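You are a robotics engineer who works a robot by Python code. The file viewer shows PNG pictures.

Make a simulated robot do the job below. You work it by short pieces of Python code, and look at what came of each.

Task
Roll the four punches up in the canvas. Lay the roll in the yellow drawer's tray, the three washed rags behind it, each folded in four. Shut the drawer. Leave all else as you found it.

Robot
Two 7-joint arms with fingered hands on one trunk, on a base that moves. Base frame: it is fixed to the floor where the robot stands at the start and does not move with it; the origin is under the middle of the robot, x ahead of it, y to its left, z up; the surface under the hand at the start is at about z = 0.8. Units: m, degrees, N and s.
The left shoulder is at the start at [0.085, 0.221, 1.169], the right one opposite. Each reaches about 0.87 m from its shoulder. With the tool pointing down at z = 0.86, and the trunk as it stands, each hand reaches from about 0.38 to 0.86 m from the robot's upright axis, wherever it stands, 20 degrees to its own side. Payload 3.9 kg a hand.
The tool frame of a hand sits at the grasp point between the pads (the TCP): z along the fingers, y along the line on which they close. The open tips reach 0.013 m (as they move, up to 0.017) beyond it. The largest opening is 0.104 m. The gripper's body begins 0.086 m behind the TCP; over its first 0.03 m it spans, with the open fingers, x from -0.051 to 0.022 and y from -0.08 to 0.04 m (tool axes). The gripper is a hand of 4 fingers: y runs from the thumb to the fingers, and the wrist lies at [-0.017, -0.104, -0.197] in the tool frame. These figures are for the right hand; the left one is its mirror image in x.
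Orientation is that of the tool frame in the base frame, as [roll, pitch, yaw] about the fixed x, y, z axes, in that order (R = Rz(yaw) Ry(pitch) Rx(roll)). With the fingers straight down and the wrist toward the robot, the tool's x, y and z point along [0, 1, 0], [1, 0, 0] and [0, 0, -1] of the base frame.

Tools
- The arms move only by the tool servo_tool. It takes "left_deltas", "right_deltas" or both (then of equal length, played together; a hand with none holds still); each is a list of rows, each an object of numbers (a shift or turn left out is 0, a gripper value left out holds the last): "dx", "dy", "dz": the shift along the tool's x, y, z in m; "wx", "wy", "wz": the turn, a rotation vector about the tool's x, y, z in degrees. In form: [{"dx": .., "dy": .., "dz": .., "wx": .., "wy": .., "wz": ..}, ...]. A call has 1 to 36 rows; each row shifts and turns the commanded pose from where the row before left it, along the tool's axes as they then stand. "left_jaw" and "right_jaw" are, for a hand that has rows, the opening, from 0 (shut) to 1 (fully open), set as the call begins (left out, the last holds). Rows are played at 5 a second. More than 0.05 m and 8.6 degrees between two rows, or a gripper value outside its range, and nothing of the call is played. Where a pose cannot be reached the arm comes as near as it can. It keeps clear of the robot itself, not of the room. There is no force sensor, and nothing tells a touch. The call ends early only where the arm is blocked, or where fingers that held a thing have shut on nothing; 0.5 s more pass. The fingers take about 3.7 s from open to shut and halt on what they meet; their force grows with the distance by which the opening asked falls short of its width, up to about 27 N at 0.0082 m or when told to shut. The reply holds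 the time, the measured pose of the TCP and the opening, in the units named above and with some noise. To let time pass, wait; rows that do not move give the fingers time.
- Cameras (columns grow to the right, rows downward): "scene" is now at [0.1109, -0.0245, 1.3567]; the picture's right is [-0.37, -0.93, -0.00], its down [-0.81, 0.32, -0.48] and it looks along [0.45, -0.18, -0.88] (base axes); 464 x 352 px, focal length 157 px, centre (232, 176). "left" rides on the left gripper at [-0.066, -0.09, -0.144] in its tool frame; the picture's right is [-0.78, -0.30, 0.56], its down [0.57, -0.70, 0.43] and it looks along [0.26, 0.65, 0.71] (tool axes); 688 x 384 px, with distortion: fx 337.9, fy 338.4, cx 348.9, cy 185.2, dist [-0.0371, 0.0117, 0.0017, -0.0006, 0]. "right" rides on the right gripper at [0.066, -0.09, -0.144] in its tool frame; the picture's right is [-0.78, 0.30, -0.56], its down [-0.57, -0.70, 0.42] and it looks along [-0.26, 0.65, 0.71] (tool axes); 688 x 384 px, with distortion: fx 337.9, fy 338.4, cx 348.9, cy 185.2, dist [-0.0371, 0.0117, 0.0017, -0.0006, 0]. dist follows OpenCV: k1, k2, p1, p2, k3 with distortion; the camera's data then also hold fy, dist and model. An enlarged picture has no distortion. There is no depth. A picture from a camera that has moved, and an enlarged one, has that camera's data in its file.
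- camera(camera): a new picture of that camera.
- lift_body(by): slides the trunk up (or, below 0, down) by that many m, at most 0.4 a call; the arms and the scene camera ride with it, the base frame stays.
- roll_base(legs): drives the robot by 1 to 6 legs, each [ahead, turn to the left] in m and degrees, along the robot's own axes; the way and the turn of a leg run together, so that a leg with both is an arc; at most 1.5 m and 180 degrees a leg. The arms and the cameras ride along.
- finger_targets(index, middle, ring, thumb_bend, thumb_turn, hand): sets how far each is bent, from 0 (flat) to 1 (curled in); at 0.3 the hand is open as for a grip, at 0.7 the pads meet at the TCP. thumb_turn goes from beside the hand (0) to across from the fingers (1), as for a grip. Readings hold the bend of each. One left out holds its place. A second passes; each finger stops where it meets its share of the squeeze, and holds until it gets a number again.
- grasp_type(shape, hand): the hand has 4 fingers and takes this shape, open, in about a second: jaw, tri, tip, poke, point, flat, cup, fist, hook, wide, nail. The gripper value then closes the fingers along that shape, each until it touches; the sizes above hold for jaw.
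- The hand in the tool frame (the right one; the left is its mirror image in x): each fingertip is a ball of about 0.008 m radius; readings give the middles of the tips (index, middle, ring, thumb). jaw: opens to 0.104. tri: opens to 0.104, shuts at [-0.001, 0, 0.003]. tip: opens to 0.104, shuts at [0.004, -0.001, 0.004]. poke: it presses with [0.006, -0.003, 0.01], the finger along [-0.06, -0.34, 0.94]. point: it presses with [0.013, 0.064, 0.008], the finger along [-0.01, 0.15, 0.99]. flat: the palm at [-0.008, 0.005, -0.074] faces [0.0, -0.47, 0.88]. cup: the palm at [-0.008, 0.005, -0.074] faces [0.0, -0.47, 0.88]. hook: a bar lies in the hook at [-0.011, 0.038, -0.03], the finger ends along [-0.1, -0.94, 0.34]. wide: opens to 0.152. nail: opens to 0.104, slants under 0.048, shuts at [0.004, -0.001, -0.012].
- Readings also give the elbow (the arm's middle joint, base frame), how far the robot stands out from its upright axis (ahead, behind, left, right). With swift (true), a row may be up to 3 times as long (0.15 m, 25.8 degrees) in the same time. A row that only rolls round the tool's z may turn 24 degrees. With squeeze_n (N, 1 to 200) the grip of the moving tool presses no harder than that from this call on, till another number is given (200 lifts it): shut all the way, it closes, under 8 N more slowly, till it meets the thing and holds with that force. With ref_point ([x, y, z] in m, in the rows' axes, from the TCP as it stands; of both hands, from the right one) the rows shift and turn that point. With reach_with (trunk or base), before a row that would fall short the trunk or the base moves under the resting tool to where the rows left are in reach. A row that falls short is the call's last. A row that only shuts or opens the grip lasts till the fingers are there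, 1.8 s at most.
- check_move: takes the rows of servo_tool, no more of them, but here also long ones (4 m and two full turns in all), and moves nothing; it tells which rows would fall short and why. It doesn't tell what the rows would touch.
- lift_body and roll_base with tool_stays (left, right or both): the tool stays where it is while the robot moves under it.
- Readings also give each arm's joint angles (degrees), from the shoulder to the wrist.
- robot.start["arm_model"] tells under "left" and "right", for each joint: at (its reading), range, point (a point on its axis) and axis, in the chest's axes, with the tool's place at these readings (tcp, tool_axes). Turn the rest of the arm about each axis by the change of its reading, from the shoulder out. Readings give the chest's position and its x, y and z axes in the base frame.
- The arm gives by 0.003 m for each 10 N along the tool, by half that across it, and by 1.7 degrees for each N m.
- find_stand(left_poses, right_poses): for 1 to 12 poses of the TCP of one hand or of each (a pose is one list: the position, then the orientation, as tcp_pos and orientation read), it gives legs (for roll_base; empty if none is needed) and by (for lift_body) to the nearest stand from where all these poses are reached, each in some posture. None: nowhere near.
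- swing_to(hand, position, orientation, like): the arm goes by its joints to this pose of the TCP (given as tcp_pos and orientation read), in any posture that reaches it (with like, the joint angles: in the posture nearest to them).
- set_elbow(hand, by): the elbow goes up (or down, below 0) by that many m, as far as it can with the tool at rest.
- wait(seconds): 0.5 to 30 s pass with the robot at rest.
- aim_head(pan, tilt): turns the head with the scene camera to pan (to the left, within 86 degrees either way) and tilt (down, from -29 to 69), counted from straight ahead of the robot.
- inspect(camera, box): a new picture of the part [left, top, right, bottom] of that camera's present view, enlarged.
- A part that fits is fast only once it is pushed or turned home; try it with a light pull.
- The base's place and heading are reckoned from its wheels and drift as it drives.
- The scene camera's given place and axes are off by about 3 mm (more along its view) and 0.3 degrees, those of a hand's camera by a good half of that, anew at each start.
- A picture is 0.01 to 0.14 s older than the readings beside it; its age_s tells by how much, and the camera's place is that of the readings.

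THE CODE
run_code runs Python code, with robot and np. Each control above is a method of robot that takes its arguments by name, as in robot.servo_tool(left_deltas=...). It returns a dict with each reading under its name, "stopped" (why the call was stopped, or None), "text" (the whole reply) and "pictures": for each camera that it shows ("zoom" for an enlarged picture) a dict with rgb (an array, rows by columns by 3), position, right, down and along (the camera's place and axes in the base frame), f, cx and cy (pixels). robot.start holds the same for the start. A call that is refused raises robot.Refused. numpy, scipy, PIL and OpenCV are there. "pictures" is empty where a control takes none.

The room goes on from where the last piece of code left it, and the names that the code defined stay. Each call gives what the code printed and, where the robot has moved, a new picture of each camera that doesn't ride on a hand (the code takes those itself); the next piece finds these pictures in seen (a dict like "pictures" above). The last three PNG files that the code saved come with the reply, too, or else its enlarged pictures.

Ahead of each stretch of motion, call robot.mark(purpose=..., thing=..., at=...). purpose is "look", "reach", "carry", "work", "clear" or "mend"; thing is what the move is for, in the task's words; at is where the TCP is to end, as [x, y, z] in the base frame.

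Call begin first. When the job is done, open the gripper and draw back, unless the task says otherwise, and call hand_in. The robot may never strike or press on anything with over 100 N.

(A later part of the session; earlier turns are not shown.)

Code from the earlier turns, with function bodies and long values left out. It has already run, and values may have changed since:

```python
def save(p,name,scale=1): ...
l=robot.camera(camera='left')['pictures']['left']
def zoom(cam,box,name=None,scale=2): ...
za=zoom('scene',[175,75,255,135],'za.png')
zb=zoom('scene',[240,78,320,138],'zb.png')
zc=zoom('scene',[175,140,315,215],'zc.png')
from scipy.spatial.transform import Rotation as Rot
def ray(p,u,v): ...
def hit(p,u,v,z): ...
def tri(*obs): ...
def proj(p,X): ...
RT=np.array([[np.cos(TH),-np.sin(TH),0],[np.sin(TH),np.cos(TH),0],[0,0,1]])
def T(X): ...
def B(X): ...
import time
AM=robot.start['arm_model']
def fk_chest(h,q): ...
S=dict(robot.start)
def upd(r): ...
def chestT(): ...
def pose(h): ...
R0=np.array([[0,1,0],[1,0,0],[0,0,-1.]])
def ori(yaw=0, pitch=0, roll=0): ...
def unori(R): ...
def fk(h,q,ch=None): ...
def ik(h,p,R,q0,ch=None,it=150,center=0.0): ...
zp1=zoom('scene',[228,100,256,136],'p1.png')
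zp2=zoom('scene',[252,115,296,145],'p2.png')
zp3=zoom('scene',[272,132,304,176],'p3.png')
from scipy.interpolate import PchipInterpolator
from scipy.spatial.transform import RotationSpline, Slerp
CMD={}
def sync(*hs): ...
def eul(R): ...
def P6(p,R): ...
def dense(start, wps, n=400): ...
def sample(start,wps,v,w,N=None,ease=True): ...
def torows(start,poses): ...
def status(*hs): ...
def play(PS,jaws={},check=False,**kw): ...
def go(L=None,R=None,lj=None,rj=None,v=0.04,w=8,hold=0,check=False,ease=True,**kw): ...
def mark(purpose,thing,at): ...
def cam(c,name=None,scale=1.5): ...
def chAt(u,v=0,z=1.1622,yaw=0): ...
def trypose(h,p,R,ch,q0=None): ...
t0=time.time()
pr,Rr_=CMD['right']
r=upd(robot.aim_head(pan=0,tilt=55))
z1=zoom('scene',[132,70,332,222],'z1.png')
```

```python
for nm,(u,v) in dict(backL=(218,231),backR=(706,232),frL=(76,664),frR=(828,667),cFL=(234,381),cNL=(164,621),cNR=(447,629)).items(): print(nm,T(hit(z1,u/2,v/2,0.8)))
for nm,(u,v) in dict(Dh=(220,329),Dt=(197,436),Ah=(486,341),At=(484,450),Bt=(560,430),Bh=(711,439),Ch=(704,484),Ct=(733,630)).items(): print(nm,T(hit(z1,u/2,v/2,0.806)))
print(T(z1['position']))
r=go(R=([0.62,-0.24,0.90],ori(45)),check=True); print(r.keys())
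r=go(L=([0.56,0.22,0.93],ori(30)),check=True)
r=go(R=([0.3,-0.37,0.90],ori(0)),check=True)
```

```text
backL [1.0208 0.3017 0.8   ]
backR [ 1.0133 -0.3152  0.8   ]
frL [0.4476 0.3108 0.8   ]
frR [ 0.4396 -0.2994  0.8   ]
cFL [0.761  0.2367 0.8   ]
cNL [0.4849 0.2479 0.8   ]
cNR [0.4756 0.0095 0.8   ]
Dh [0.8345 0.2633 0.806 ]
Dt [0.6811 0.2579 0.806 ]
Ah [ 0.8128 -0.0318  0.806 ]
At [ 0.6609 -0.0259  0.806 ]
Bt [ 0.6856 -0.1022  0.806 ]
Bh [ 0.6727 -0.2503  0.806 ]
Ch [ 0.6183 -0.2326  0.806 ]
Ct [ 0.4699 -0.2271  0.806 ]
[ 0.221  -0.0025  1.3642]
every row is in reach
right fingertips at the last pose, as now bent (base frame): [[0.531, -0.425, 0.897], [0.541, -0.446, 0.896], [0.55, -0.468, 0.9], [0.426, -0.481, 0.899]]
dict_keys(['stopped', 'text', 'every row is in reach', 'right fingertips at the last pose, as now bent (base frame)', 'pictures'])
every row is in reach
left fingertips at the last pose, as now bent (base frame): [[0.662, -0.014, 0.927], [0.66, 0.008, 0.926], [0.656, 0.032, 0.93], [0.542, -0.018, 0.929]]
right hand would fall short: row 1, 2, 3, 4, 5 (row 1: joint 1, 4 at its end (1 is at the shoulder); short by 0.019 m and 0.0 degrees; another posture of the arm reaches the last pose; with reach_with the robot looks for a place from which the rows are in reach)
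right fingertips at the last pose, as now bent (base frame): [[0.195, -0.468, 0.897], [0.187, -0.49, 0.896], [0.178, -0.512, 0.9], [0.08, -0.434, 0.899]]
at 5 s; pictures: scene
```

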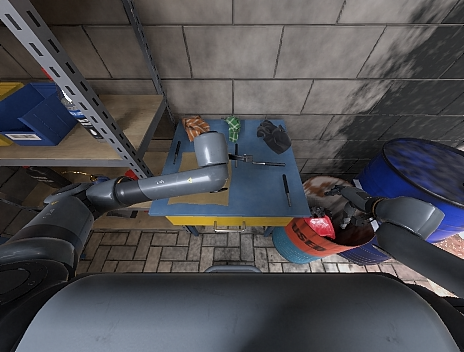

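```python
TH=np.radians(-23.25); RT=np.array([[np.cos(TH),-np.sin(TH),0],[np.sin(TH),np.cos(TH),0],[0,0,1]]); sync()
class Halt(Exception): pass
def play(PS,jaws={},check=False,tol=0.012,force=False,**kw):
    n=max(len(v) for v in PS.values())
    for h in PS: PS[h]=list(PS[h])+[PS[h][-1]]*(n-len(PS[h]))
    for i in range(0,n,36):
        args={h+'_deltas':torows(CMD[h],PS[h][i:i+36]) for h in PS}
        c=robot.check_move(**args)
        if check: print(n,'rows:',c['text'].split('\n')[0:-1] if 'every row is in reach' not in c else 'ok'); return c
        if 'every row is in reach' not in c and not force: raise Halt(c['text'])
        if i==0: args.update({h+'_jaw':float(j) for h,j in jaws.items() if j is not None})
        r=upd(robot.servo_tool(**args,**kw)); S['text']=r['text']
        for h in PS: CMD[h]=PS[h][i:i+36][-1]
        bad=[h for h in PS if np.linalg.norm(pose(h)[0]-CMD[h][0])>tol]
        if r['stopped'] or bad:
            print(r['text']); status(); sync(*PS.keys()); raise Halt(str(r['stopped']))
    return r
PU={k:[T(hit(z1,a[0]/2,a[1]/2,0.806)),T(hit(z1,b[0]/2,b[1]/2,0.806))] for k,(a,b) in dict(D=((220,329),(197,436)),A=((486,341),(484,450)),B=((711,439),(560,430)),C=((704,484),(733,630))).items()}
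for k,(a,b) in PU.items(): d=a-b; print(k,a,b,np.linalg.norm(d),np.degrees(np.arctan2(d[1],d[0])))
for nm,(u,v) in dict(backL=(218,231),backR=(706,232),frL=(76,664),frR=(828,667),cFL=(234,381),cNL=(164,621),cNR=(447,629)).items(): print(nm,T(hit(z1,u/2,v/2,0.8)))
mark('reach','punch',[0.77,0.272,0.87])
r=go(L=[([0.68,0.19,0.92],ori(45)),([0.77,0.272,0.87],ori(92))],R=[([0.56,-0.28,0.885],ori(-2)),([0.68,-0.183,0.87],ori(-4))],lj=0.3,rj=0.3,v=0.045)
print(r['text']); status()
l1=cam('left','l.png'); r1=cam('right','r.png')
```

```text
D [0.8307 0.275  0.806 ] [0.6774 0.2674 0.806 ] 0.15351862108344252 2.81766781975008
A [ 0.8132 -0.0205  0.806 ] [ 0.6612 -0.0166  0.806 ] 0.15201769242957872 -1.4410805738361299
B [ 0.6762 -0.2409  0.806 ] [ 0.6869 -0.0926  0.806 ] 0.14865722696208006 -94.1576359935235
C [ 0.6215 -0.2239  0.806 ] [ 0.473  -0.2205  0.806 ] 0.14849941574974176 -1.3108222247932562
backL [1.0165 0.3159 0.8   ]
backR [ 1.0176 -0.3011  0.8   ]
frL [0.4432 0.317  0.8   ]
frR [ 0.4438 -0.2932  0.8   ]
cFL [0.7576 0.2473 0.8   ]
cNL [0.4814 0.2547 0.8   ]
cNR [0.4754 0.0162 0.8   ]
Traceback (most recent call last):
  File "code10", line 23, in <module>
    r=go(L=[([0.68,0.19,0.92],ori(45)),([0.77,0.272,0.87],ori(92))],R=[([0.56,-0.28,0.885],ori(-2)),([0.68,-0.183,0.87],ori(-4))],lj=0.3,rj=0.3,v=0.045)
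  File "code7", line 59, in go
    return play(PS,{'left':lj,'right':rj},check,**kw)
  File "code10", line 11, in play
    if 'every row is in reach' not in c and not force: raise Halt(c['text'])
                                                       ^^^^^^^^^^^^^^^^^^^^^
Halt: right hand would fall short: row 12, 13 (row 12: joint 1, 2 at its end (1 is at the shoulder); short by 0.025 m and 0.0 degrees; another posture of the arm reaches the last pose; with reach_with the robot looks for a place from which the rows are in reach)
left fingertips at the last pose, as now bent (base frame): [[0.847, -0.003, 0.867], [0.826, 0.006, 0.866], [0.804, 0.015, 0.87], [0.793, -0.11, 0.869]]
right fingertips at the last pose, as now bent (base frame): [[0.61, -0.453, 0.867], [0.601, -0.474, 0.866], [0.59, -0.495, 0.87], [0.499, -0.409, 0.869]]
at 5 s; pictures: scene
```

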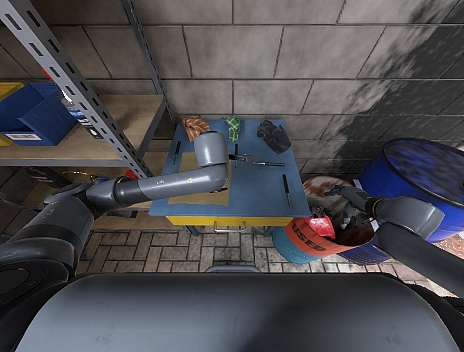

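```python
q0=np.array(S['right_joint angles'])
q1=trypose('right',[0.675,-0.183,0.89],ori(-4),None)
for s in np.linspace(0,1,11):
    p,R,pts,_=fk('right',q0+(q1-q0)*s); print(np.round(s,1),np.round(p,3),np.round(unori(R)),np.round(pts[3],2))
```

```text
r [ 0.675 -0.183  0.89 ] [-4. -0.  0.] err [0. 0.] q [ 26.  48. -35. 119.  25. -83.  56.] elb [ 0.31 -0.41  0.99] wr [ 0.57 -0.19  1.09]
0.0 [ 0.449 -0.367  0.846] [ 0.  0. -0.] [ 0.04 -0.49  1.17]
0.1 [ 0.468 -0.379  0.843] [-4.  1. -0.] [ 0.04 -0.49  1.14]
0.2 [ 0.489 -0.382  0.839] [-7.  2.  1.] [ 0.05 -0.49  1.11]
0.3 [ 0.511 -0.378  0.835] [-10.   2.   2.] [ 0.07 -0.48  1.08]
0.4 [ 0.535 -0.367  0.831] [-12.   2.   3.] [ 0.09 -0.48  1.05]
0.5 [ 0.56  -0.347  0.831] [-12.   1.   4.] [ 0.12 -0.48  1.03]
0.6 [ 0.586 -0.322  0.833] [-12.   0.   5.] [ 0.15 -0.47  1.01]
0.7 [ 0.612 -0.291  0.84 ] [-11.  -0.   5.] [ 0.19 -0.46  0.99]
0.8 [ 0.636 -0.257  0.852] [-9. -0.  4.] [ 0.23 -0.45  0.99]
0.9 [ 0.657 -0.22   0.869] [-7. -0.  3.] [ 0.27 -0.43  0.99]
1.0 [ 0.675 -0.183  0.89 ] [-4. -0.  0.] [ 0.31 -0.41  0.99]
at 5 s; pictures: none, as the robot has not moved
```

```python
def swing(h,p,R,like=None):
    a=P6(p,R); kw={} if like is None else dict(like=[float(x) for x in like])
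    r=upd(robot.swing_to(hand=h,position=a[:3],orientation=a[3:],**kw)); CMD[h]=(np.array(p,float),R)
    if r['stopped']: print(r['text']); sync(h); raise Halt(r['stopped'])
    return r
mark('reach','punch',[0.77,0.272,0.87])
r=go(L=[([0.68,0.19,0.92],ori(45)),([0.77,0.272,0.87],ori(92.8))],R=[([0.52,-0.35,0.885],ori(-2))],lj=0.3,rj=0.3,v=0.045)
print(r['text'])
mark('reach','punch',[0.675,-0.183,0.88])
swing('right',[0.68,-0.183,0.88],ori(-4),q1)
status()
l1=cam('left','l.png'); r1=cam('right','r.png'); z2=zoom('scene',[132,90,332,242],'z.png')
```

```text
time_s: 8.3
left_tcp_pos: [0.8148, -0.0541, 0.8703]
left_orientation: [-179.7, -0.1, 159.6]
left_width: 0.0311
left_shape: jaw
left_bend: [0.58, 0.58, 0.58, 0.58, 1.0]
left_fingertips: [[-0.0093, 0.0232, 0.004], [0.0109, 0.0241, 0.004], [0.0319, 0.0238, 0.0001], [0.0, -0.0242, 0.0031]]
left_joint angles: [56.3, 28.8, -47.0, 63.0, 27.7, -112.4, 121.4]
left_elbow: [0.5179, 0.1032, 1.046]
right_tcp_pos: [0.3396, -0.5273, 0.8848]
right_orientation: [180.0, 0.1, 64.8]
right_width: 0.0319
right_shape: jaw
right_bend: [0.58, 0.58, 0.58, 0.58, 1.0]
right_fingertips: [[0.0086, 0.0237, 0.0038], [-0.0105, 0.0228, 0.0037], [-0.0319, 0.0243, 0.0007], [-0.0001, -0.0242, 0.0032]]
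right_joint angles: [-44.6, 84.9, 15.9, 140.8, 37.8, -47.9, 56.7]
right_elbow: [-0.104, -0.5073, 1.1599]
left joints allow a turn about the tool's z of: [190.0, -30.0]
right joints allow a turn about the tool's z of: [110.0, -160.0]
trunk travel left (down, up): [-0.615, 0.325]
robot x, y, heading: [0.0929, -0.0387, -23.1]
stands out: [0.76, 0.24, 0.38, 0.58]
chest position: [0.0907, -0.039, 1.1627]
chest axes: [[0.9205, -0.3908, 0.0], [0.3908, 0.9205, 0.0001], [-0.0001, -0.0001, 1.0]]
head pan, tilt: [0.1, 55.0]
L p [0.7703 0.272  0.87  ] ypr [92.8 -0.2  0.1] err mm [0.3 0.  0. ] w 0.0311 bend [0.58, 0.58, 0.58, 0.58, 1.0] q [56.3, 28.8, -47.0, 63.1, 27.7, -112.4, 121.3] elb [0.44 0.3  1.05]
R p [ 0.6801 -0.1827  0.88  ] ypr [-4.1 -0.1  0. ] err mm [0.1 0.3 0. ] w 0.0319 bend [0.58, 0.58, 0.58, 0.58, 1.0] q [25.4, 45.6, -35.1, 116.7, 23.4, -82.2, 55.0] elb [ 0.31 -0.41  0.98]
at 11 s; pictures: scene, l.png, r.png, z.png
```

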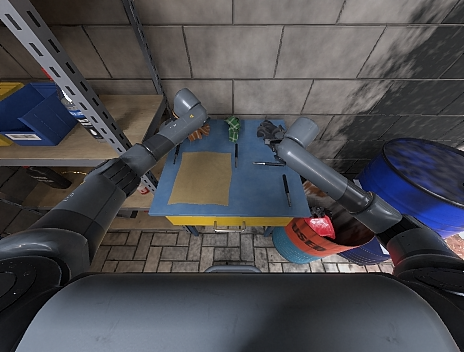

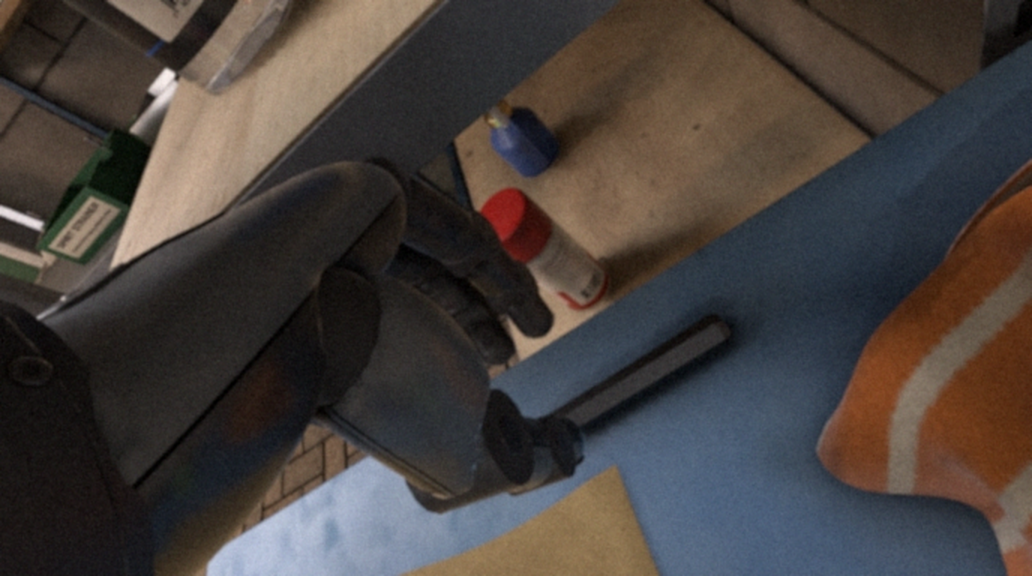

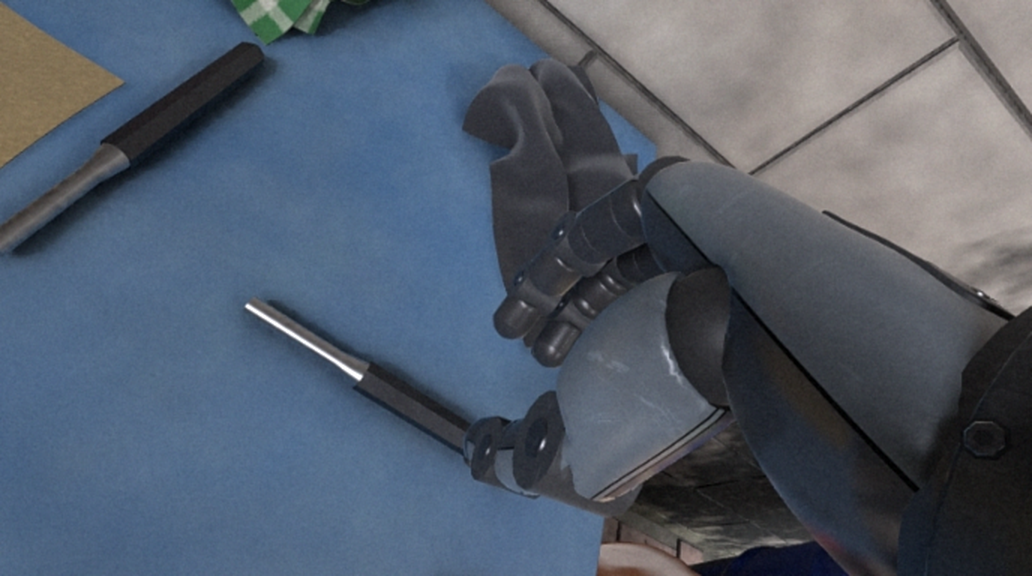

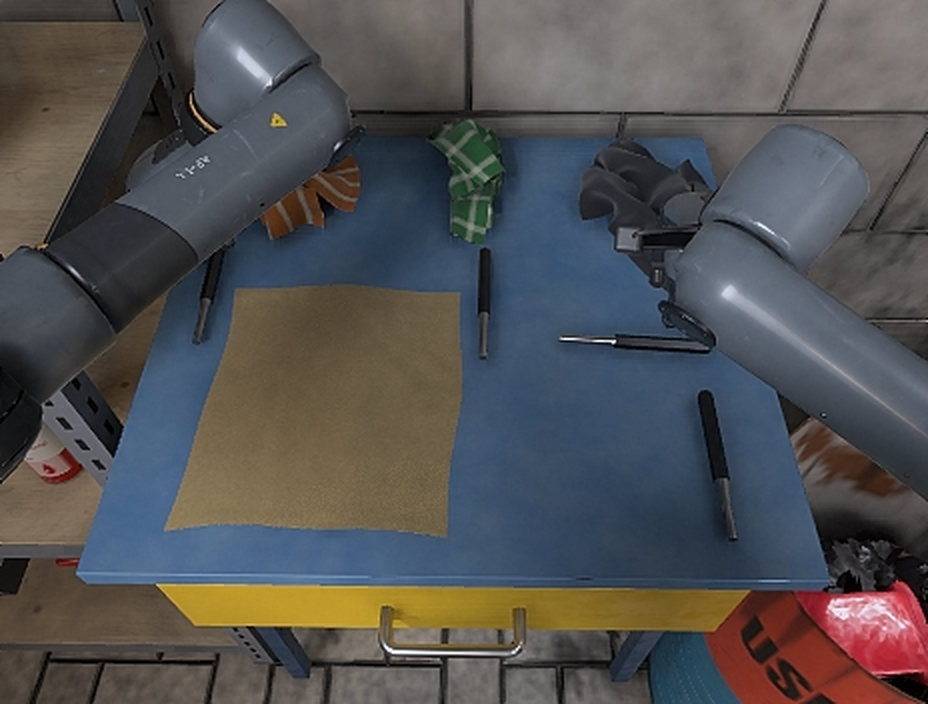

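```python
def triT(*obs):
    X,e=tri(*obs); return T(X),np.round(np.array(e)*1e3,1)
def hT(p,u,v,z=0.8,s=2): return T(hit(p,u/s,v/s,z))
print('cFL',triT((l1,616/1.5,466/1.5),(z2,235/2,289/2)),hT(l1,616,466,0.802,1.5),hT(z2,235,289,0.802))
print('Dh',triT((l1,722/1.5,327/1.5),(z1,220/2,331/2)),hT(l1,724,329,0.806,1.5),hT(l1,565,421,0.806,1.5))
print('cFR',triT((r1,124/1.5,82/1.5),(z2,460/2,293/2)),hT(r1,124,82,0.802,1.5),hT(z2,460,293,0.802))
print('Bt',triT((r1,248/1.5,303/1.5),(z2,560/2,339/2)),hT(r1,248,303,0.806,1.5),hT(r1,364,378,0.806,1.5),hT(r1,465,441,0.806,1.5))
print('Ah',triT((r1,257/1.5,53/1.5),(z2,486/2,251/2)),hT(r1,257,55,0.806,1.5),hT(r1,116,157,0.806,1.5))
for h,p in(('left',l1),('right',r1)):
    P,R=pose(h); print(proj(p,B(P+np.array(S[h+'_fingertips'])@R.T))*1.5)
```

```text
cFL (array([0.7618, 0.2521, 0.7958]), array([3.8, 3.8])) [0.7633 0.2541 0.802 ] [0.755  0.2454 0.802 ]
Dh (array([0.8318, 0.2801, 0.8038]), array([4.2, 4.2])) [0.832  0.2825 0.806 ] [0.7492 0.2817 0.806 ]
cFR (array([0.7547, 0.0085, 0.8014]), array([2.8, 2.8])) [0.7576 0.0099 0.802 ] [0.7505 0.0077 0.802 ]
Bt (array([ 0.6919, -0.091 ,  0.8007]), array([3.1, 3.1])) [ 0.6916 -0.089   0.806 ] [ 0.6861 -0.1462  0.806 ] [ 0.6815 -0.2019  0.806 ]
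Ah (array([ 0.8081, -0.02  ,  0.8107]), array([2.6, 2.6])) [ 0.8154 -0.0178  0.806 ] [ 0.7202 -0.014   0.806 ]
[[537.5164 318.5607]
 [496.5872 345.2023]
 [450.8879 370.8815]
 [559.32   443.2395]]
[[513.5991 320.8274]
 [551.117  349.3078]
 [597.1448 372.4396]
 [490.0579 445.9674]]
at 11 s; pictures: none, as the robot has not moved
```

```python
mark('reach','punch',[0.772,0.281,0.812])
r=go(L=[([0.772,0.281,0.83],ori(91.5)),([0.772,0.281,0.8125],ori(91.5))],v=0.02); status('left'); print(S['left_fingertips'])
l2=cam('left','l.png'); zz=zoom('left',[260,150,480,330],'z.png')
```

```text
L p [0.7724 0.2807 0.8178] ypr [91.5 -0.1 -0.2] err mm [ 0.4 -0.3  5.3] w 0.0316 bend [0.58, 0.58, 0.58, 0.58, 1.0] q [54.0, 26.6, -49.2, 56.9, 25.9, -104.6, 121.1] elb [0.43 0.29 1.03]
[[-0.0093, 0.0232, 0.004], [0.0109, 0.0241, 0.004], [0.0319, 0.0238, 0.0001], [0.0, -0.0242, 0.0031]]
at 12 s; pictures: scene, l.png, z.png
```

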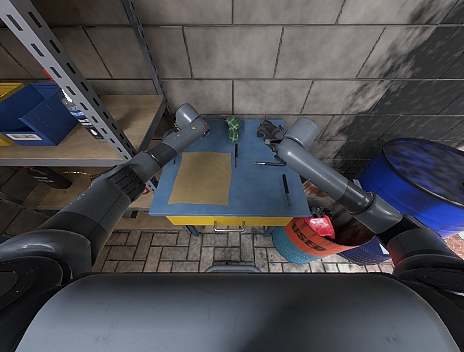

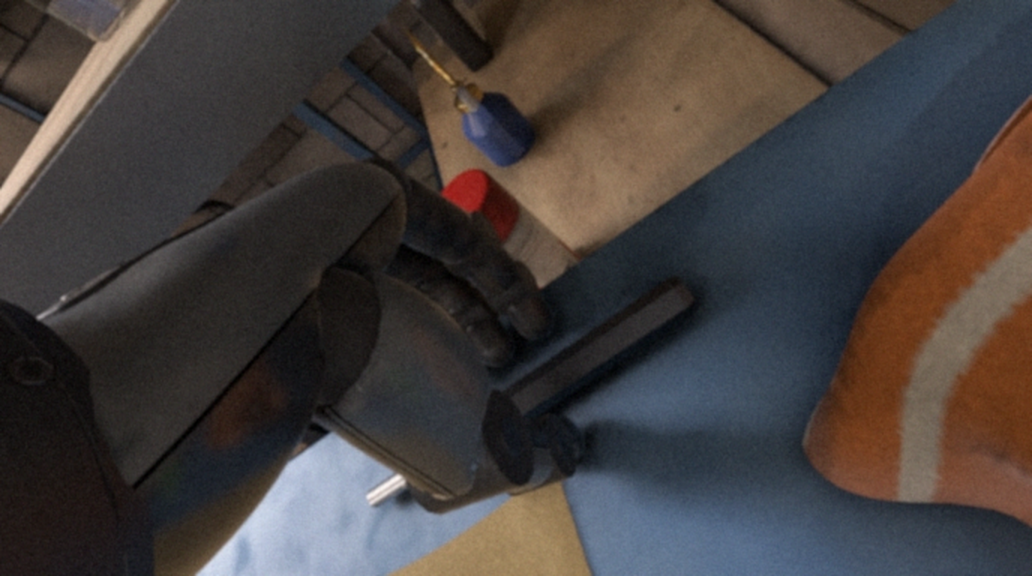

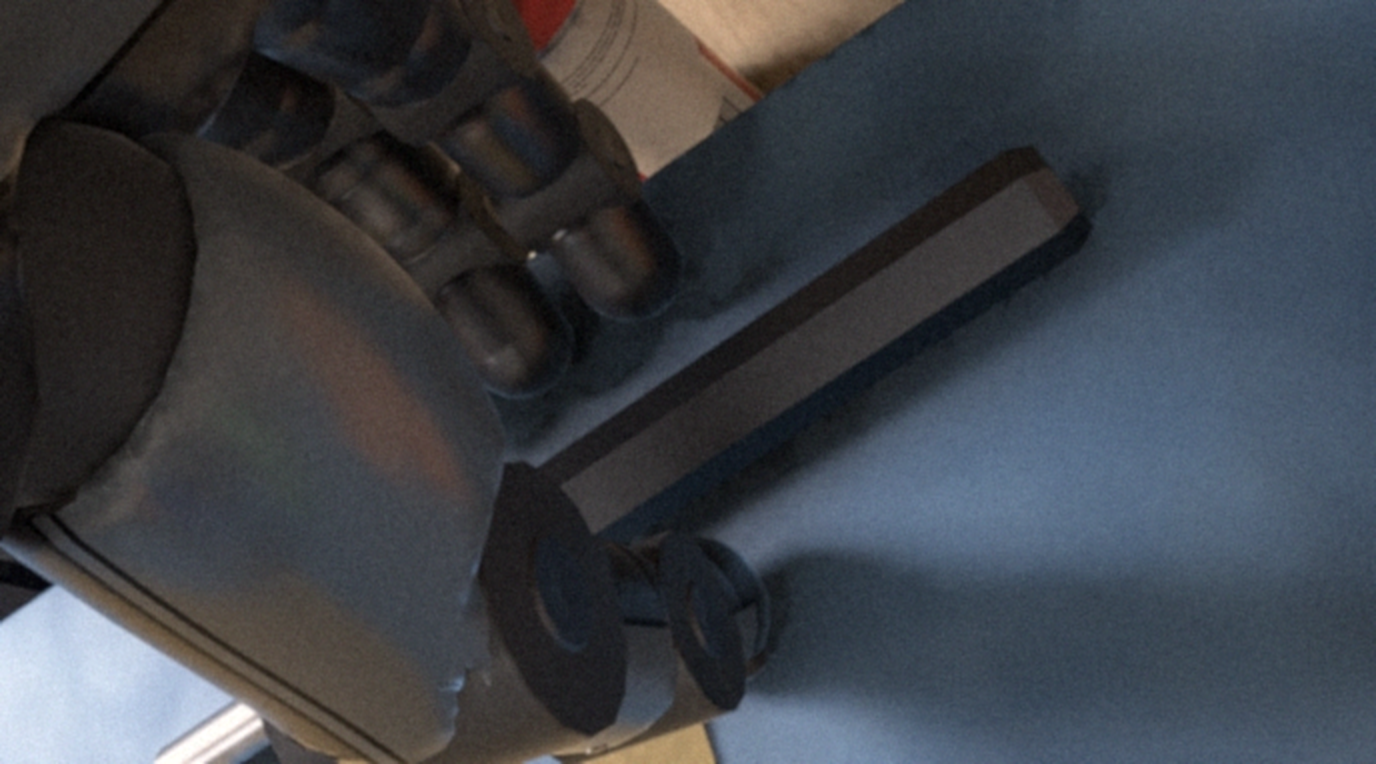

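```python
print(triT((l1,724/1.5,329/1.5),(l2,688/1.5,294/1.5)))
def at(h,d=(0,0,0),R=None): return (CMD[h][0]+np.array(d,float), CMD[h][1] if R is None else R)
def grip(lj=None,rj=None,**kw):
    return play({h:[CMD[h]] for h,j in(('left',lj),('right',rj)) if j is not None},{'left':lj,'right':rj},**kw)
r=go(L=([0.772,0.281,0.8182],ori(91.5))); status('left')
r=grip(lj=0,squeeze_n=10); status('left'); print(S['left_fingertips'])
mark('carry','punch',[0.59,0.12,0.82])
r=go(L=at('left',(0,0,0.025)),v=0.01); status('left')
l3=cam('left','l.png')
```

```text
(array([0.8324, 0.2803, 0.8109]), array([0.3, 0.3]))
L p [0.7726 0.2809 0.8185] ypr [91.4 -0.1  0. ] err mm [ 0.6 -0.1  0.3] w 0.0305 bend [0.58, 0.58, 0.58, 0.58, 1.0] q [53.9, 26.8, -49.0, 57.5, 25.9, -105.0, 120.9] elb [0.43 0.29 1.03]
L p [0.7727 0.2809 0.819 ] ypr [91.4 -0.2  0.2] err mm [ 0.7 -0.1  0.8] w 0.0073 bend [0.68, 0.69, 0.7, 0.65, 1.0] q [53.9, 26.8, -49.0, 57.5, 26.0, -105.1, 120.7] elb [0.43 0.29 1.03]
[[-0.0084, 0.0096, 0.0048], [0.0112, 0.0088, 0.0023], [0.0299, 0.0068, 0.0011], [-0.0011, -0.0151, 0.0029]]
L p [0.7726 0.2812 0.8434] ypr [91.4 -0.2  0. ] err mm [0.6 0.2 0.2] w 0.0073 bend [0.68, 0.69, 0.7, 0.65, 1.0] q [54.5, 28.1, -47.3, 60.6, 25.9, -108.3, 120.0] elb [0.43 0.3  1.04]
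at 16 s; pictures: scene, l.png
```

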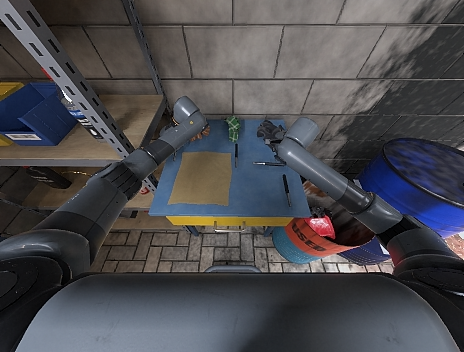

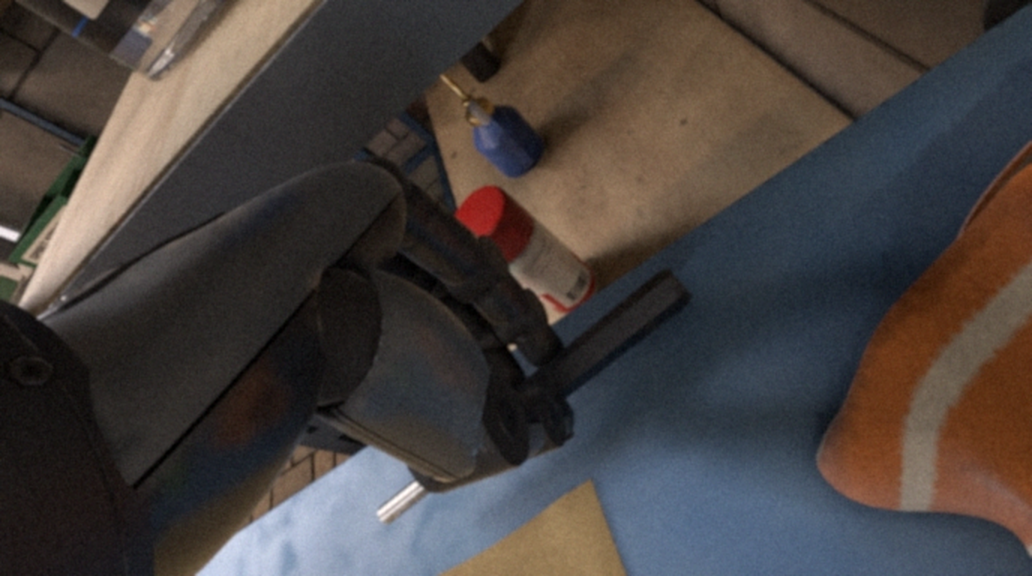

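```python
def inhand(h,p,pts,dz,s=1.5):
    P,R=pose(h); return [R.T@(hT(p,u,v,P[2]-dz,s)-P) for u,v in pts]
a,b=inhand('left',l3,[(680,283),(384,515)],0.007); print(a,b,np.linalg.norm(a-b))
ang=np.degrees(np.arctan2(b[1]-a[1],b[0]-a[0])); print(ang)
# punch axis in table frame at yaw 0: (u,v)=(y,x); turn so that it lies along v
yaw=ang; Rp=ori(yaw); c=(a+b)/2; tgt=np.array([0.604,0.135,0])-Rp@c; tgt[2]=0.822; print(tgt,Rp@(b-a))
mark('carry','punch',tgt)
r=go(L=[([0.72,0.235,0.865],ori(70)),(tgt+[0.012,0.01,0.035],ori(yaw+5)),(tgt+[0,0,0.012],Rp)],v=0.045); status('left')
l4=cam('left','l.png')
```

```text
[-0.0602  0.0027  0.007 ] [ 0.0836 -0.0105  0.007 ] 0.14439203054304192
-5.243561771245014
[0.6068 0.123  0.822 ] [ 0.      0.1444 -0.    ]
time_s: 17.7
left_tcp_pos: [0.6873, -0.0956, 0.864]
left_orientation: [-180.0, 0.1, 101.1]
left_width: 0.0
left_shape: jaw
left_bend: [0.7, 0.71, 0.71, 0.7, 1.0]
left_fingertips: [[-0.0075, 0.0045, 0.0045], [0.0117, 0.0037, 0.0039], [0.0298, 0.0034, 0.0001], [-0.0005, -0.0061, 0.0019]]
left_joint angles: [37.8, 48.9, -52.8, 114.5, 22.3, -96.7, 93.9]
left_elbow: [0.484, 0.2341, 1.0209]
right_tcp_pos: [0.5525, -0.4365, 0.8799]
right_orientation: [180.0, -0.1, 62.7]
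right_width: 0.0319
right_shape: jaw
right_bend: [0.58, 0.58, 0.58, 0.58, 1.0]
right_fingertips: [[0.0086, 0.0237, 0.0038], [-0.0105, 0.0228, 0.0037], [-0.0319, 0.0243, 0.0007], [-0.0001, -0.0242, 0.0032]]
right_joint angles: [25.3, 45.7, -35.0, 116.8, 23.4, -82.1, 55.0]
right_elbow: [0.1279, -0.497, 0.984]
left joints allow a turn about the tool's z of: [260.0, -70.0]
trunk travel left (down, up): [-0.615, 0.325]
robot x, y, heading: [0.0929, -0.0387, -23.1]
stands out: [0.64, 0.24, 0.48, 0.48]
chest position: [0.0907, -0.0386, 1.1619]
chest axes: [[0.9205, -0.3908, 0.0002], [0.3908, 0.9205, -0.0001], [-0.0001, 0.0002, 1.0]]
head pan, tilt: [0.1, 55.0]
stopped in row 9 (left hand): the held thing left the tool; the commanded pose is now the measured one
L p [0.6692 0.1835 0.864 ] ypr [34.3 -0.  -0.1] err mm [62.4 60.5 30. ] w 0.0 bend [0.7, 0.71, 0.71, 0.7, 1.0] q [37.8, 48.9, -52.8, 114.5, 22.3, -96.7, 93.9] elb [0.35 0.41 1.02]
R p [ 0.6799 -0.183   0.8799] ypr [-4.1  0.   0.1] err mm [-0.1  0.  -0.1] w 0.0319 bend [0.58, 0.58, 0.58, 0.58, 1.0] q [25.3, 45.7, -35.0, 116.8, 23.4, -82.1, 55.0] elb [ 0.31 -0.41  0.98]
Traceback (most recent call last):
  File "code16", line 9, in <module>
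    r=go(L=[([0.72,0.235,0.865],ori(70)),(tgt+[0.012,0.01,0.035],ori(yaw+5)),(tgt+[0,0,0.012],Rp)],v=0.045); status('left')
  File "code7", line 59, in go
    return play(PS,{'left':lj,'right':rj},check,**kw)
  File "code10", line 17, in play
    print(r['text']); status(); sync(*PS.keys()); raise Halt(str(r['stopped']))
                                                  ^^^^^^^^^^^^^^^^^^^^^^^^^^^^^
Halt: stopped in row 9 (left hand): the held thing left the tool; the commanded pose is now the measured one
at 18 s; pictures: scene
```

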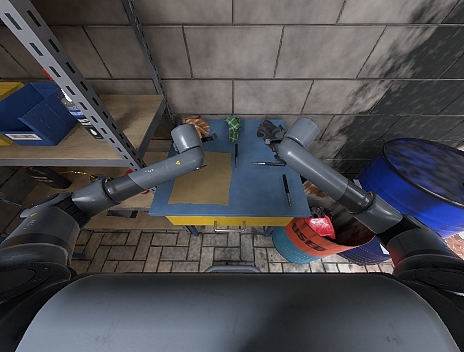

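```python
l4=cam('left','l.png'); z3=zoom('scene',[142,110,262,230],'z.png')
```

```text
at 18 s; pictures: l.png, z.png
```

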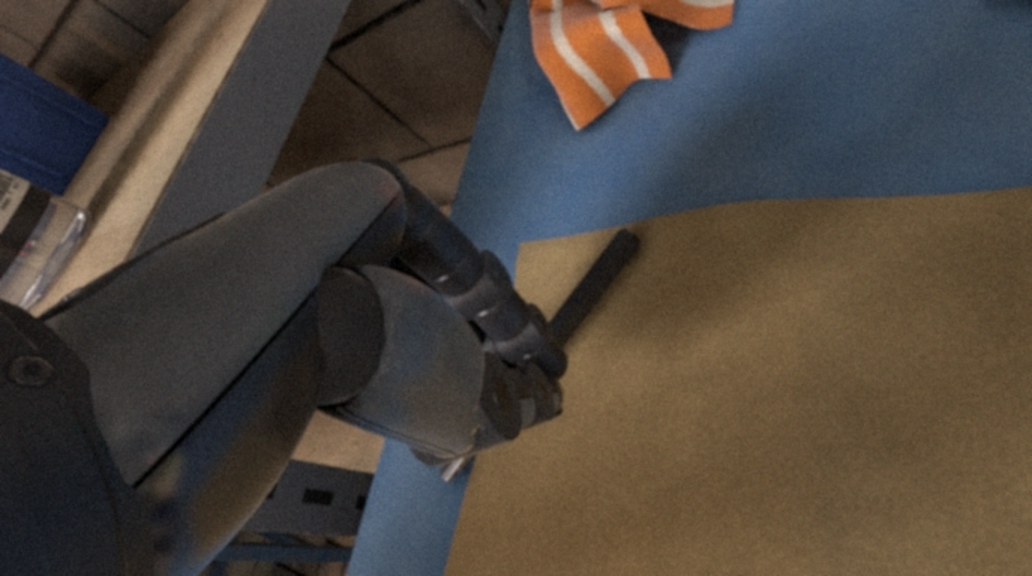

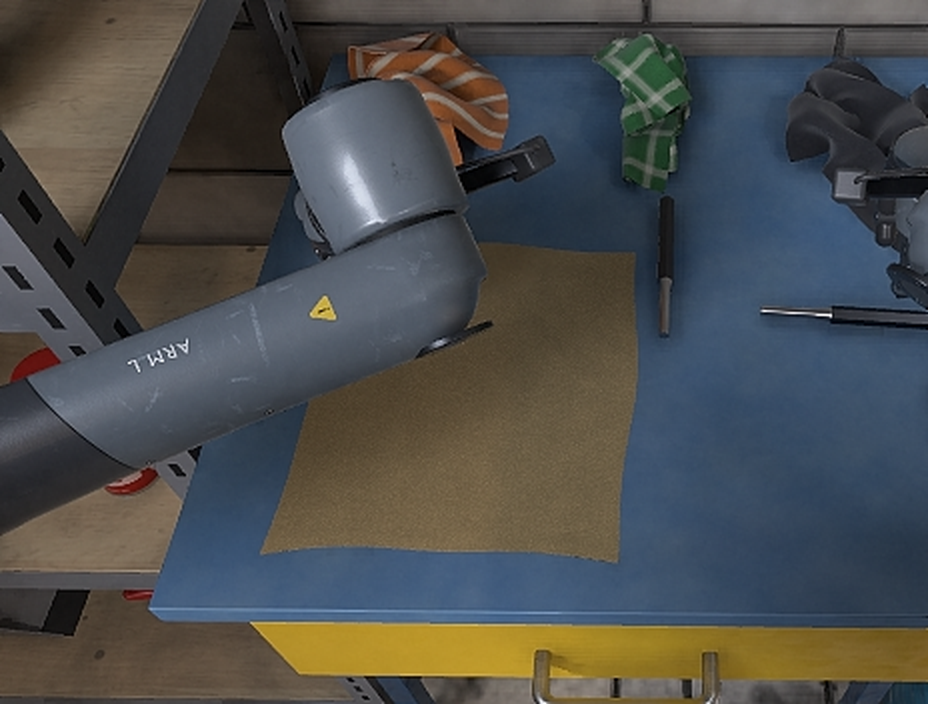

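```python
a=hT(l4,628,238,0.8125,1.5); b=hT(l4,449,473,0.8125,1.5); print(a,b,np.linalg.norm(a-b))
d=(b-a)/np.linalg.norm(b-a); g=a+d*0.06; yawD=np.degrees(np.arctan2(d[1],d[0]))-90; print(g,yawD)
mark('mend','punch',[g[0],g[1],0.83])
r=upd(robot.grasp_type(shape='nail',hand='left')); print(S['left_fingertips'],S['left_width'])
Rg=ori(yawD); off=np.array([-0.004,-0.001,0]); tp=g-Rg@off
r=go(L=[([tp[0],tp[1],0.84],Rg)],lj=0.25,v=0.02,w=6,hold=4); status('left'); print(S['left_fingertips'])
l5=cam('left','l.png'); zz=zoom('left',[260,150,480,330],'z.png')
```

```text
[0.7529 0.1789 0.8125] [0.6335 0.2577 0.8125] 0.1430457761180621
[0.7028 0.212  0.8125] 56.55657279387421
[[-0.0121, 0.0563, 0.0041], [0.0113, -0.0059, -0.0435], [0.03, -0.0079, -0.0529], [-0.0005, -0.0563, 0.0032]] 0.0988
L p [0.7002 0.2148 0.8402] ypr [56.2 -0.3 -0. ] err mm [ 0.1 -0.2  0.2] w 0.0259 bend [0.72, 0.93, 0.95, 0.5, 1.0] q [40.1, 40.9, -51.3, 99.6, 21.4, -104.1, 105.9] elb [0.37 0.37 1.01]
[[-0.0088, 0.0188, -0.0122], [0.0117, -0.0045, -0.0458], [0.0303, -0.0083, -0.054], [-0.0004, -0.0228, -0.0137]]
at 21 s; pictures: scene, l.png, z.png
```

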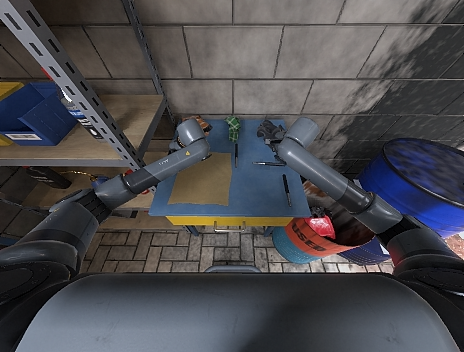

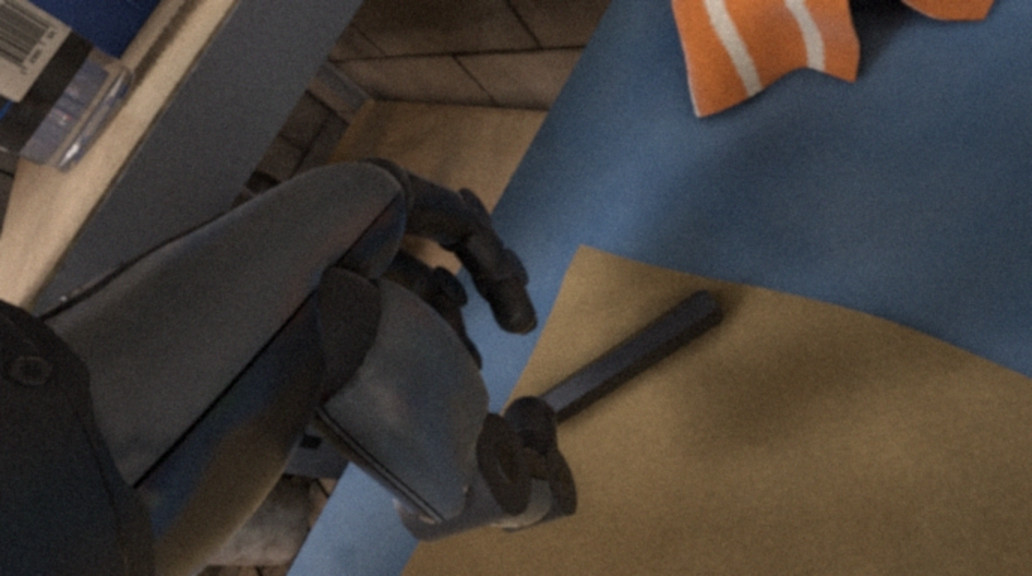

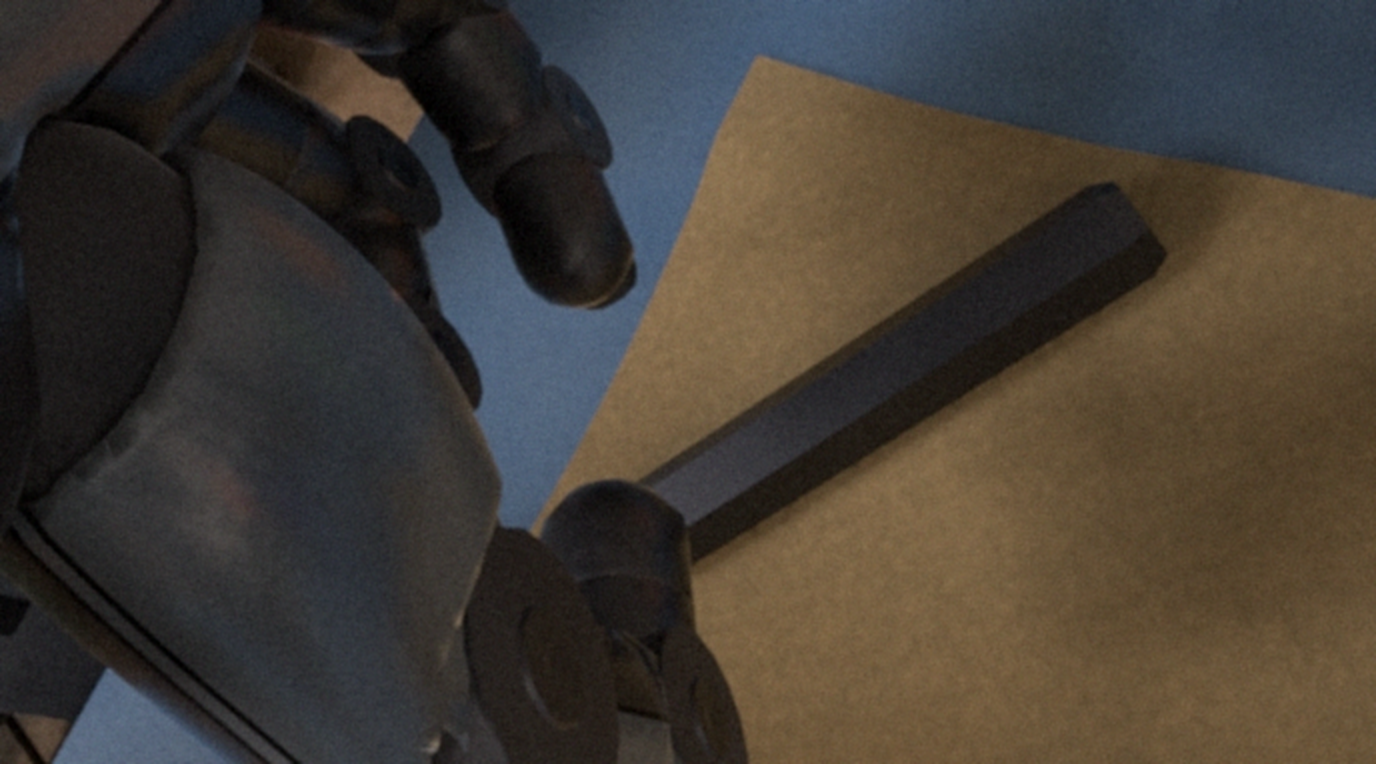

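```python
print(triT((l4,628/1.5,238/1.5),(l5,710/1.5,305/1.5)), triT((l4,520/1.5,242/1.5),(l5,580/1.5,244/1.5)))
a=hT(l5,710,305,0.813,1.5); b=hT(l5,555,405,0.813,1.5); print(a,b)
d=(b-a)/np.linalg.norm(b-a); g=a+d*0.058; yawD=np.degrees(np.arctan2(d[1],d[0]))-90; print(g,yawD)
Rg=ori(yawD); tp=g-Rg@np.array([-0.0045,-0.002,0])
r=go(L=[([tp[0],tp[1],0.82],Rg),([tp[0],tp[1],0.8045],Rg)],v=0.012); status('left'); print(S['left_fingertips'])
l6=cam('left','l.png'); zz=zoom('left',[260,150,480,330],'z.png')
```

```text
(array([0.754 , 0.1803, 0.8106]), array([0.4, 0.4])) (array([0.7634, 0.2509, 0.8069]), array([0.5, 0.5]))
[0.7533 0.1797 0.813 ] [0.6948 0.2187 0.813 ]
[0.7051 0.2118 0.813 ] 56.34154779758967
L p [0.7022 0.2152 0.8046] ypr [56.2 -0.3 -0. ] err mm [-0.2 -0.8  0.1] w 0.0262 bend [0.71, 0.93, 0.95, 0.5, 1.0] q [39.2, 40.1, -54.4, 95.7, 20.2, -99.5, 107.7] elb [0.37 0.37 1.  ]
[[-0.0088, 0.021, -0.0123], [0.0112, -0.004, -0.0443], [0.0303, -0.0083, -0.054], [-0.0004, -0.0228, -0.0137]]
at 22 s; pictures: scene, l.png, z.png
```

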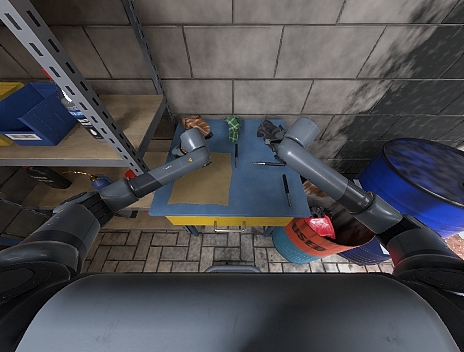

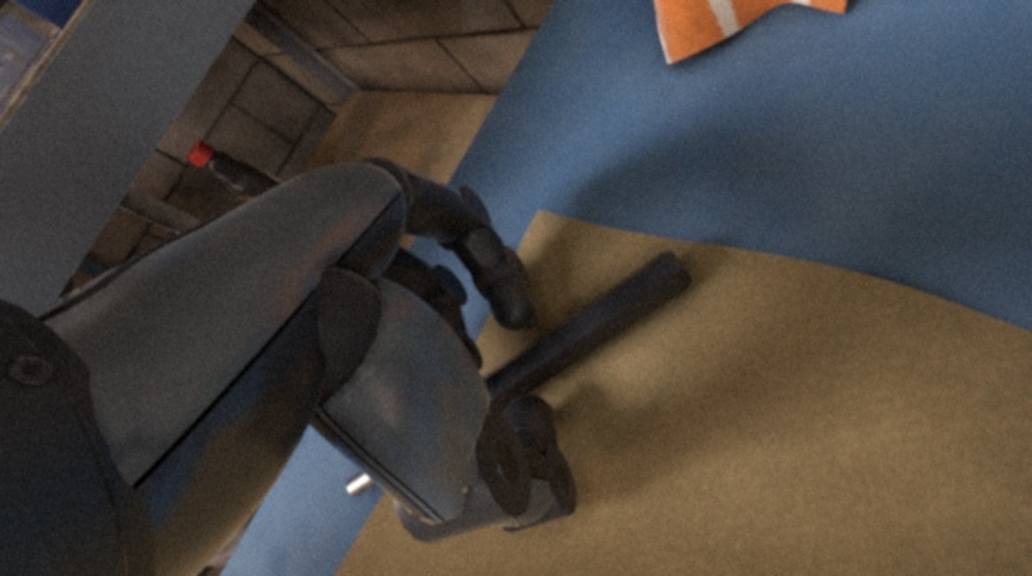

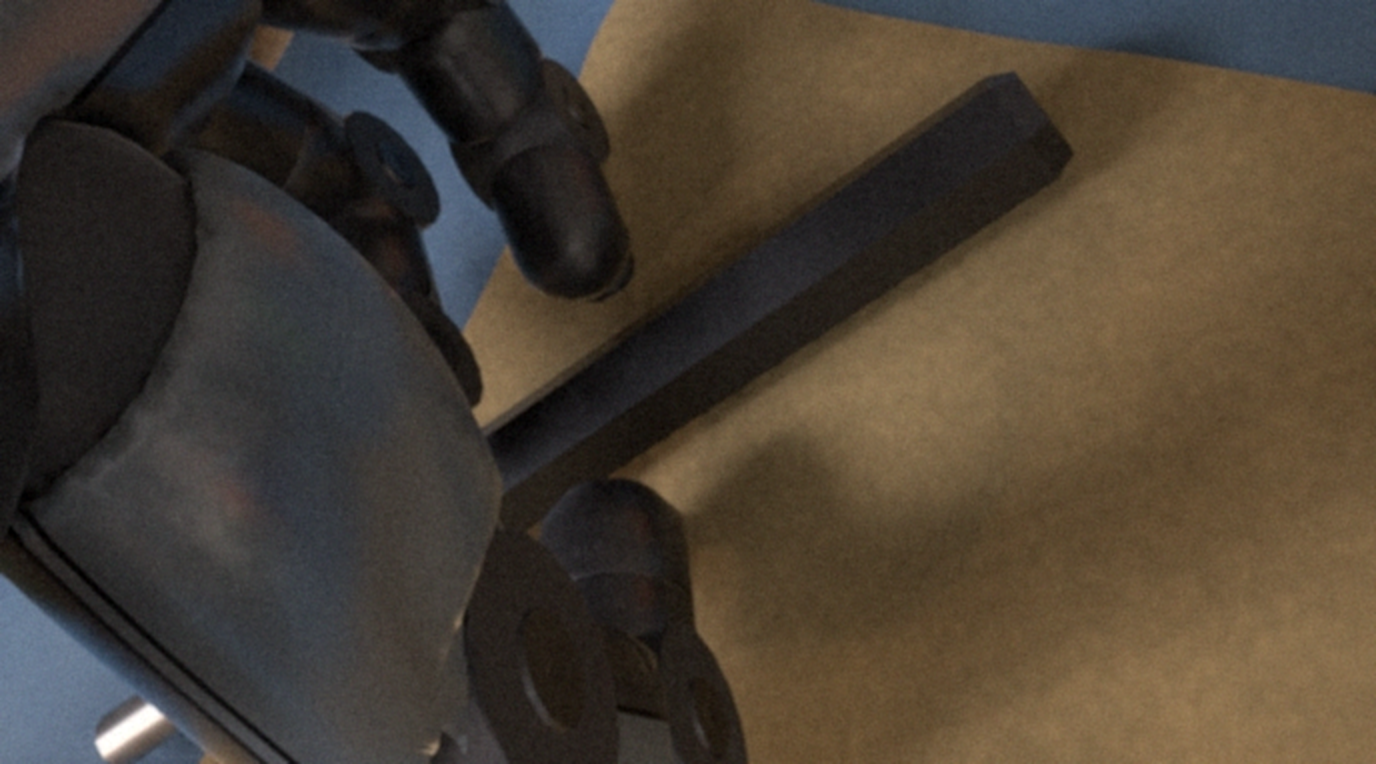

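```python
print(triT((l6,677/1.5,272/1.5),(l5,710/1.5,305/1.5)), triT((l6,538/1.5,210/1.5),(l5,580/1.5,244/1.5)))
r=go(L=at('left',(0,0,-0.0045)),v=0.012); status('left'); print(S['left_fingertips'])
zz=zoom('left',[260,150,480,330],'z.png')
```

```text
(array([0.7576, 0.187 , 0.7968]), array([0.3, 0.3])) (array([0.7647, 0.2553, 0.8026]), array([0.2, 0.2]))
L p [0.7029 0.2156 0.8004] ypr [56.2 -0.3 -0. ] err mm [ 0.5 -0.4  0.4] w 0.0265 bend [0.71, 0.93, 0.95, 0.5, 1.0] q [39.1, 39.8, -54.7, 95.1, 19.9, -99.0, 107.8] elb [0.37 0.37 1.  ]
[[-0.0086, 0.0184, -0.0121], [0.0113, -0.0022, -0.0448], [0.0303, -0.0083, -0.054], [-0.0004, -0.0228, -0.0137]]
at 23 s; pictures: scene, z.png
```

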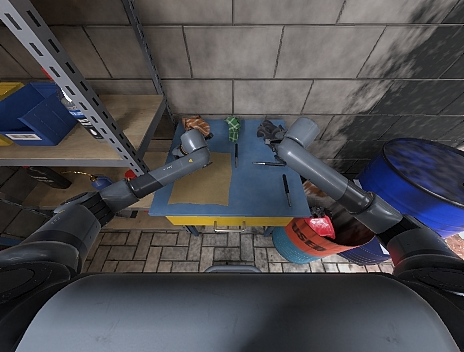

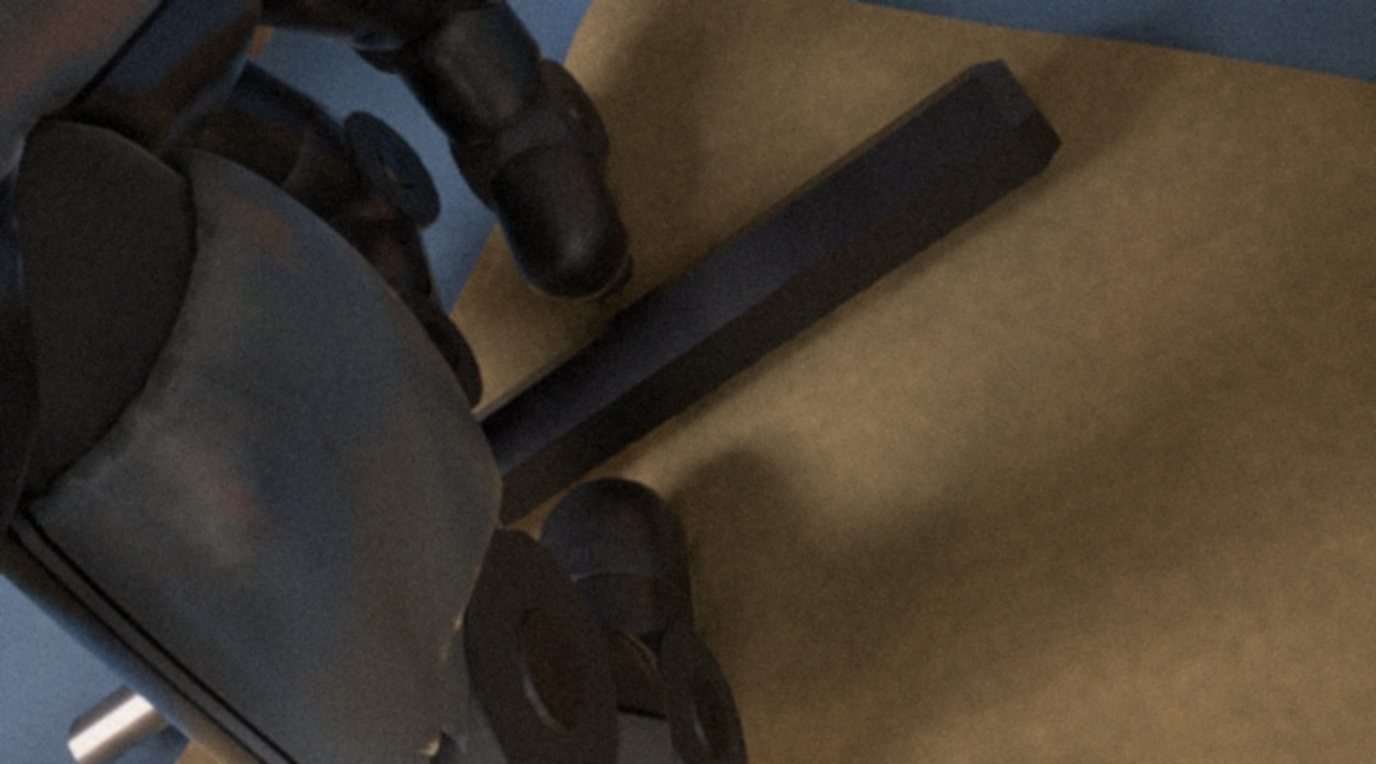

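```python
r=go(L=at('left',(0,0,-0.002)),v=0.012); status('left')
r=grip(lj=0,squeeze_n=6); status('left'); print(S['left_fingertips'])
r=go(L=at('left',(0,0,0.012)),v=0.008); status('left')
l7=cam('left','l.png');zz=zoom('left',[260,150,480,330],'z.png')
```

```text
L p [0.7029 0.2156 0.8005] ypr [56.2 -0.2 -0.1] err mm [ 0.5 -0.4  2.5] w 0.0262 bend [0.71, 0.93, 0.95, 0.5, 1.0] q [39.1, 39.8, -54.7, 95.1, 19.7, -98.9, 107.9] elb [0.37 0.37 1.  ]
L p [0.7027 0.2152 0.7999] ypr [56.2 -0.2 -0.2] err mm [ 0.3 -0.8  1.9] w 0.0111 bend [0.75, 0.96, 0.99, 0.5, 1.0] q [39.0, 39.8, -54.7, 95.1, 19.7, -98.8, 107.9] elb [0.37 0.37 1.  ]
[[-0.0076, 0.0103, -0.0135], [0.0106, -0.003, -0.0511], [0.0299, -0.0068, -0.0593], [-0.0003, -0.0144, -0.0147]]
L p [0.7026 0.2152 0.8094] ypr [56.3 -0.4  0. ] err mm [ 0.2 -0.7 -0.6] w 0.0084 bend [0.75, 1.0, 1.0, 0.5, 1.0] q [39.3, 40.1, -53.8, 96.1, 20.3, -100.2, 107.3] elb [0.37 0.37 1.  ]
at 26 s; pictures: scene, l.png, z.png
```

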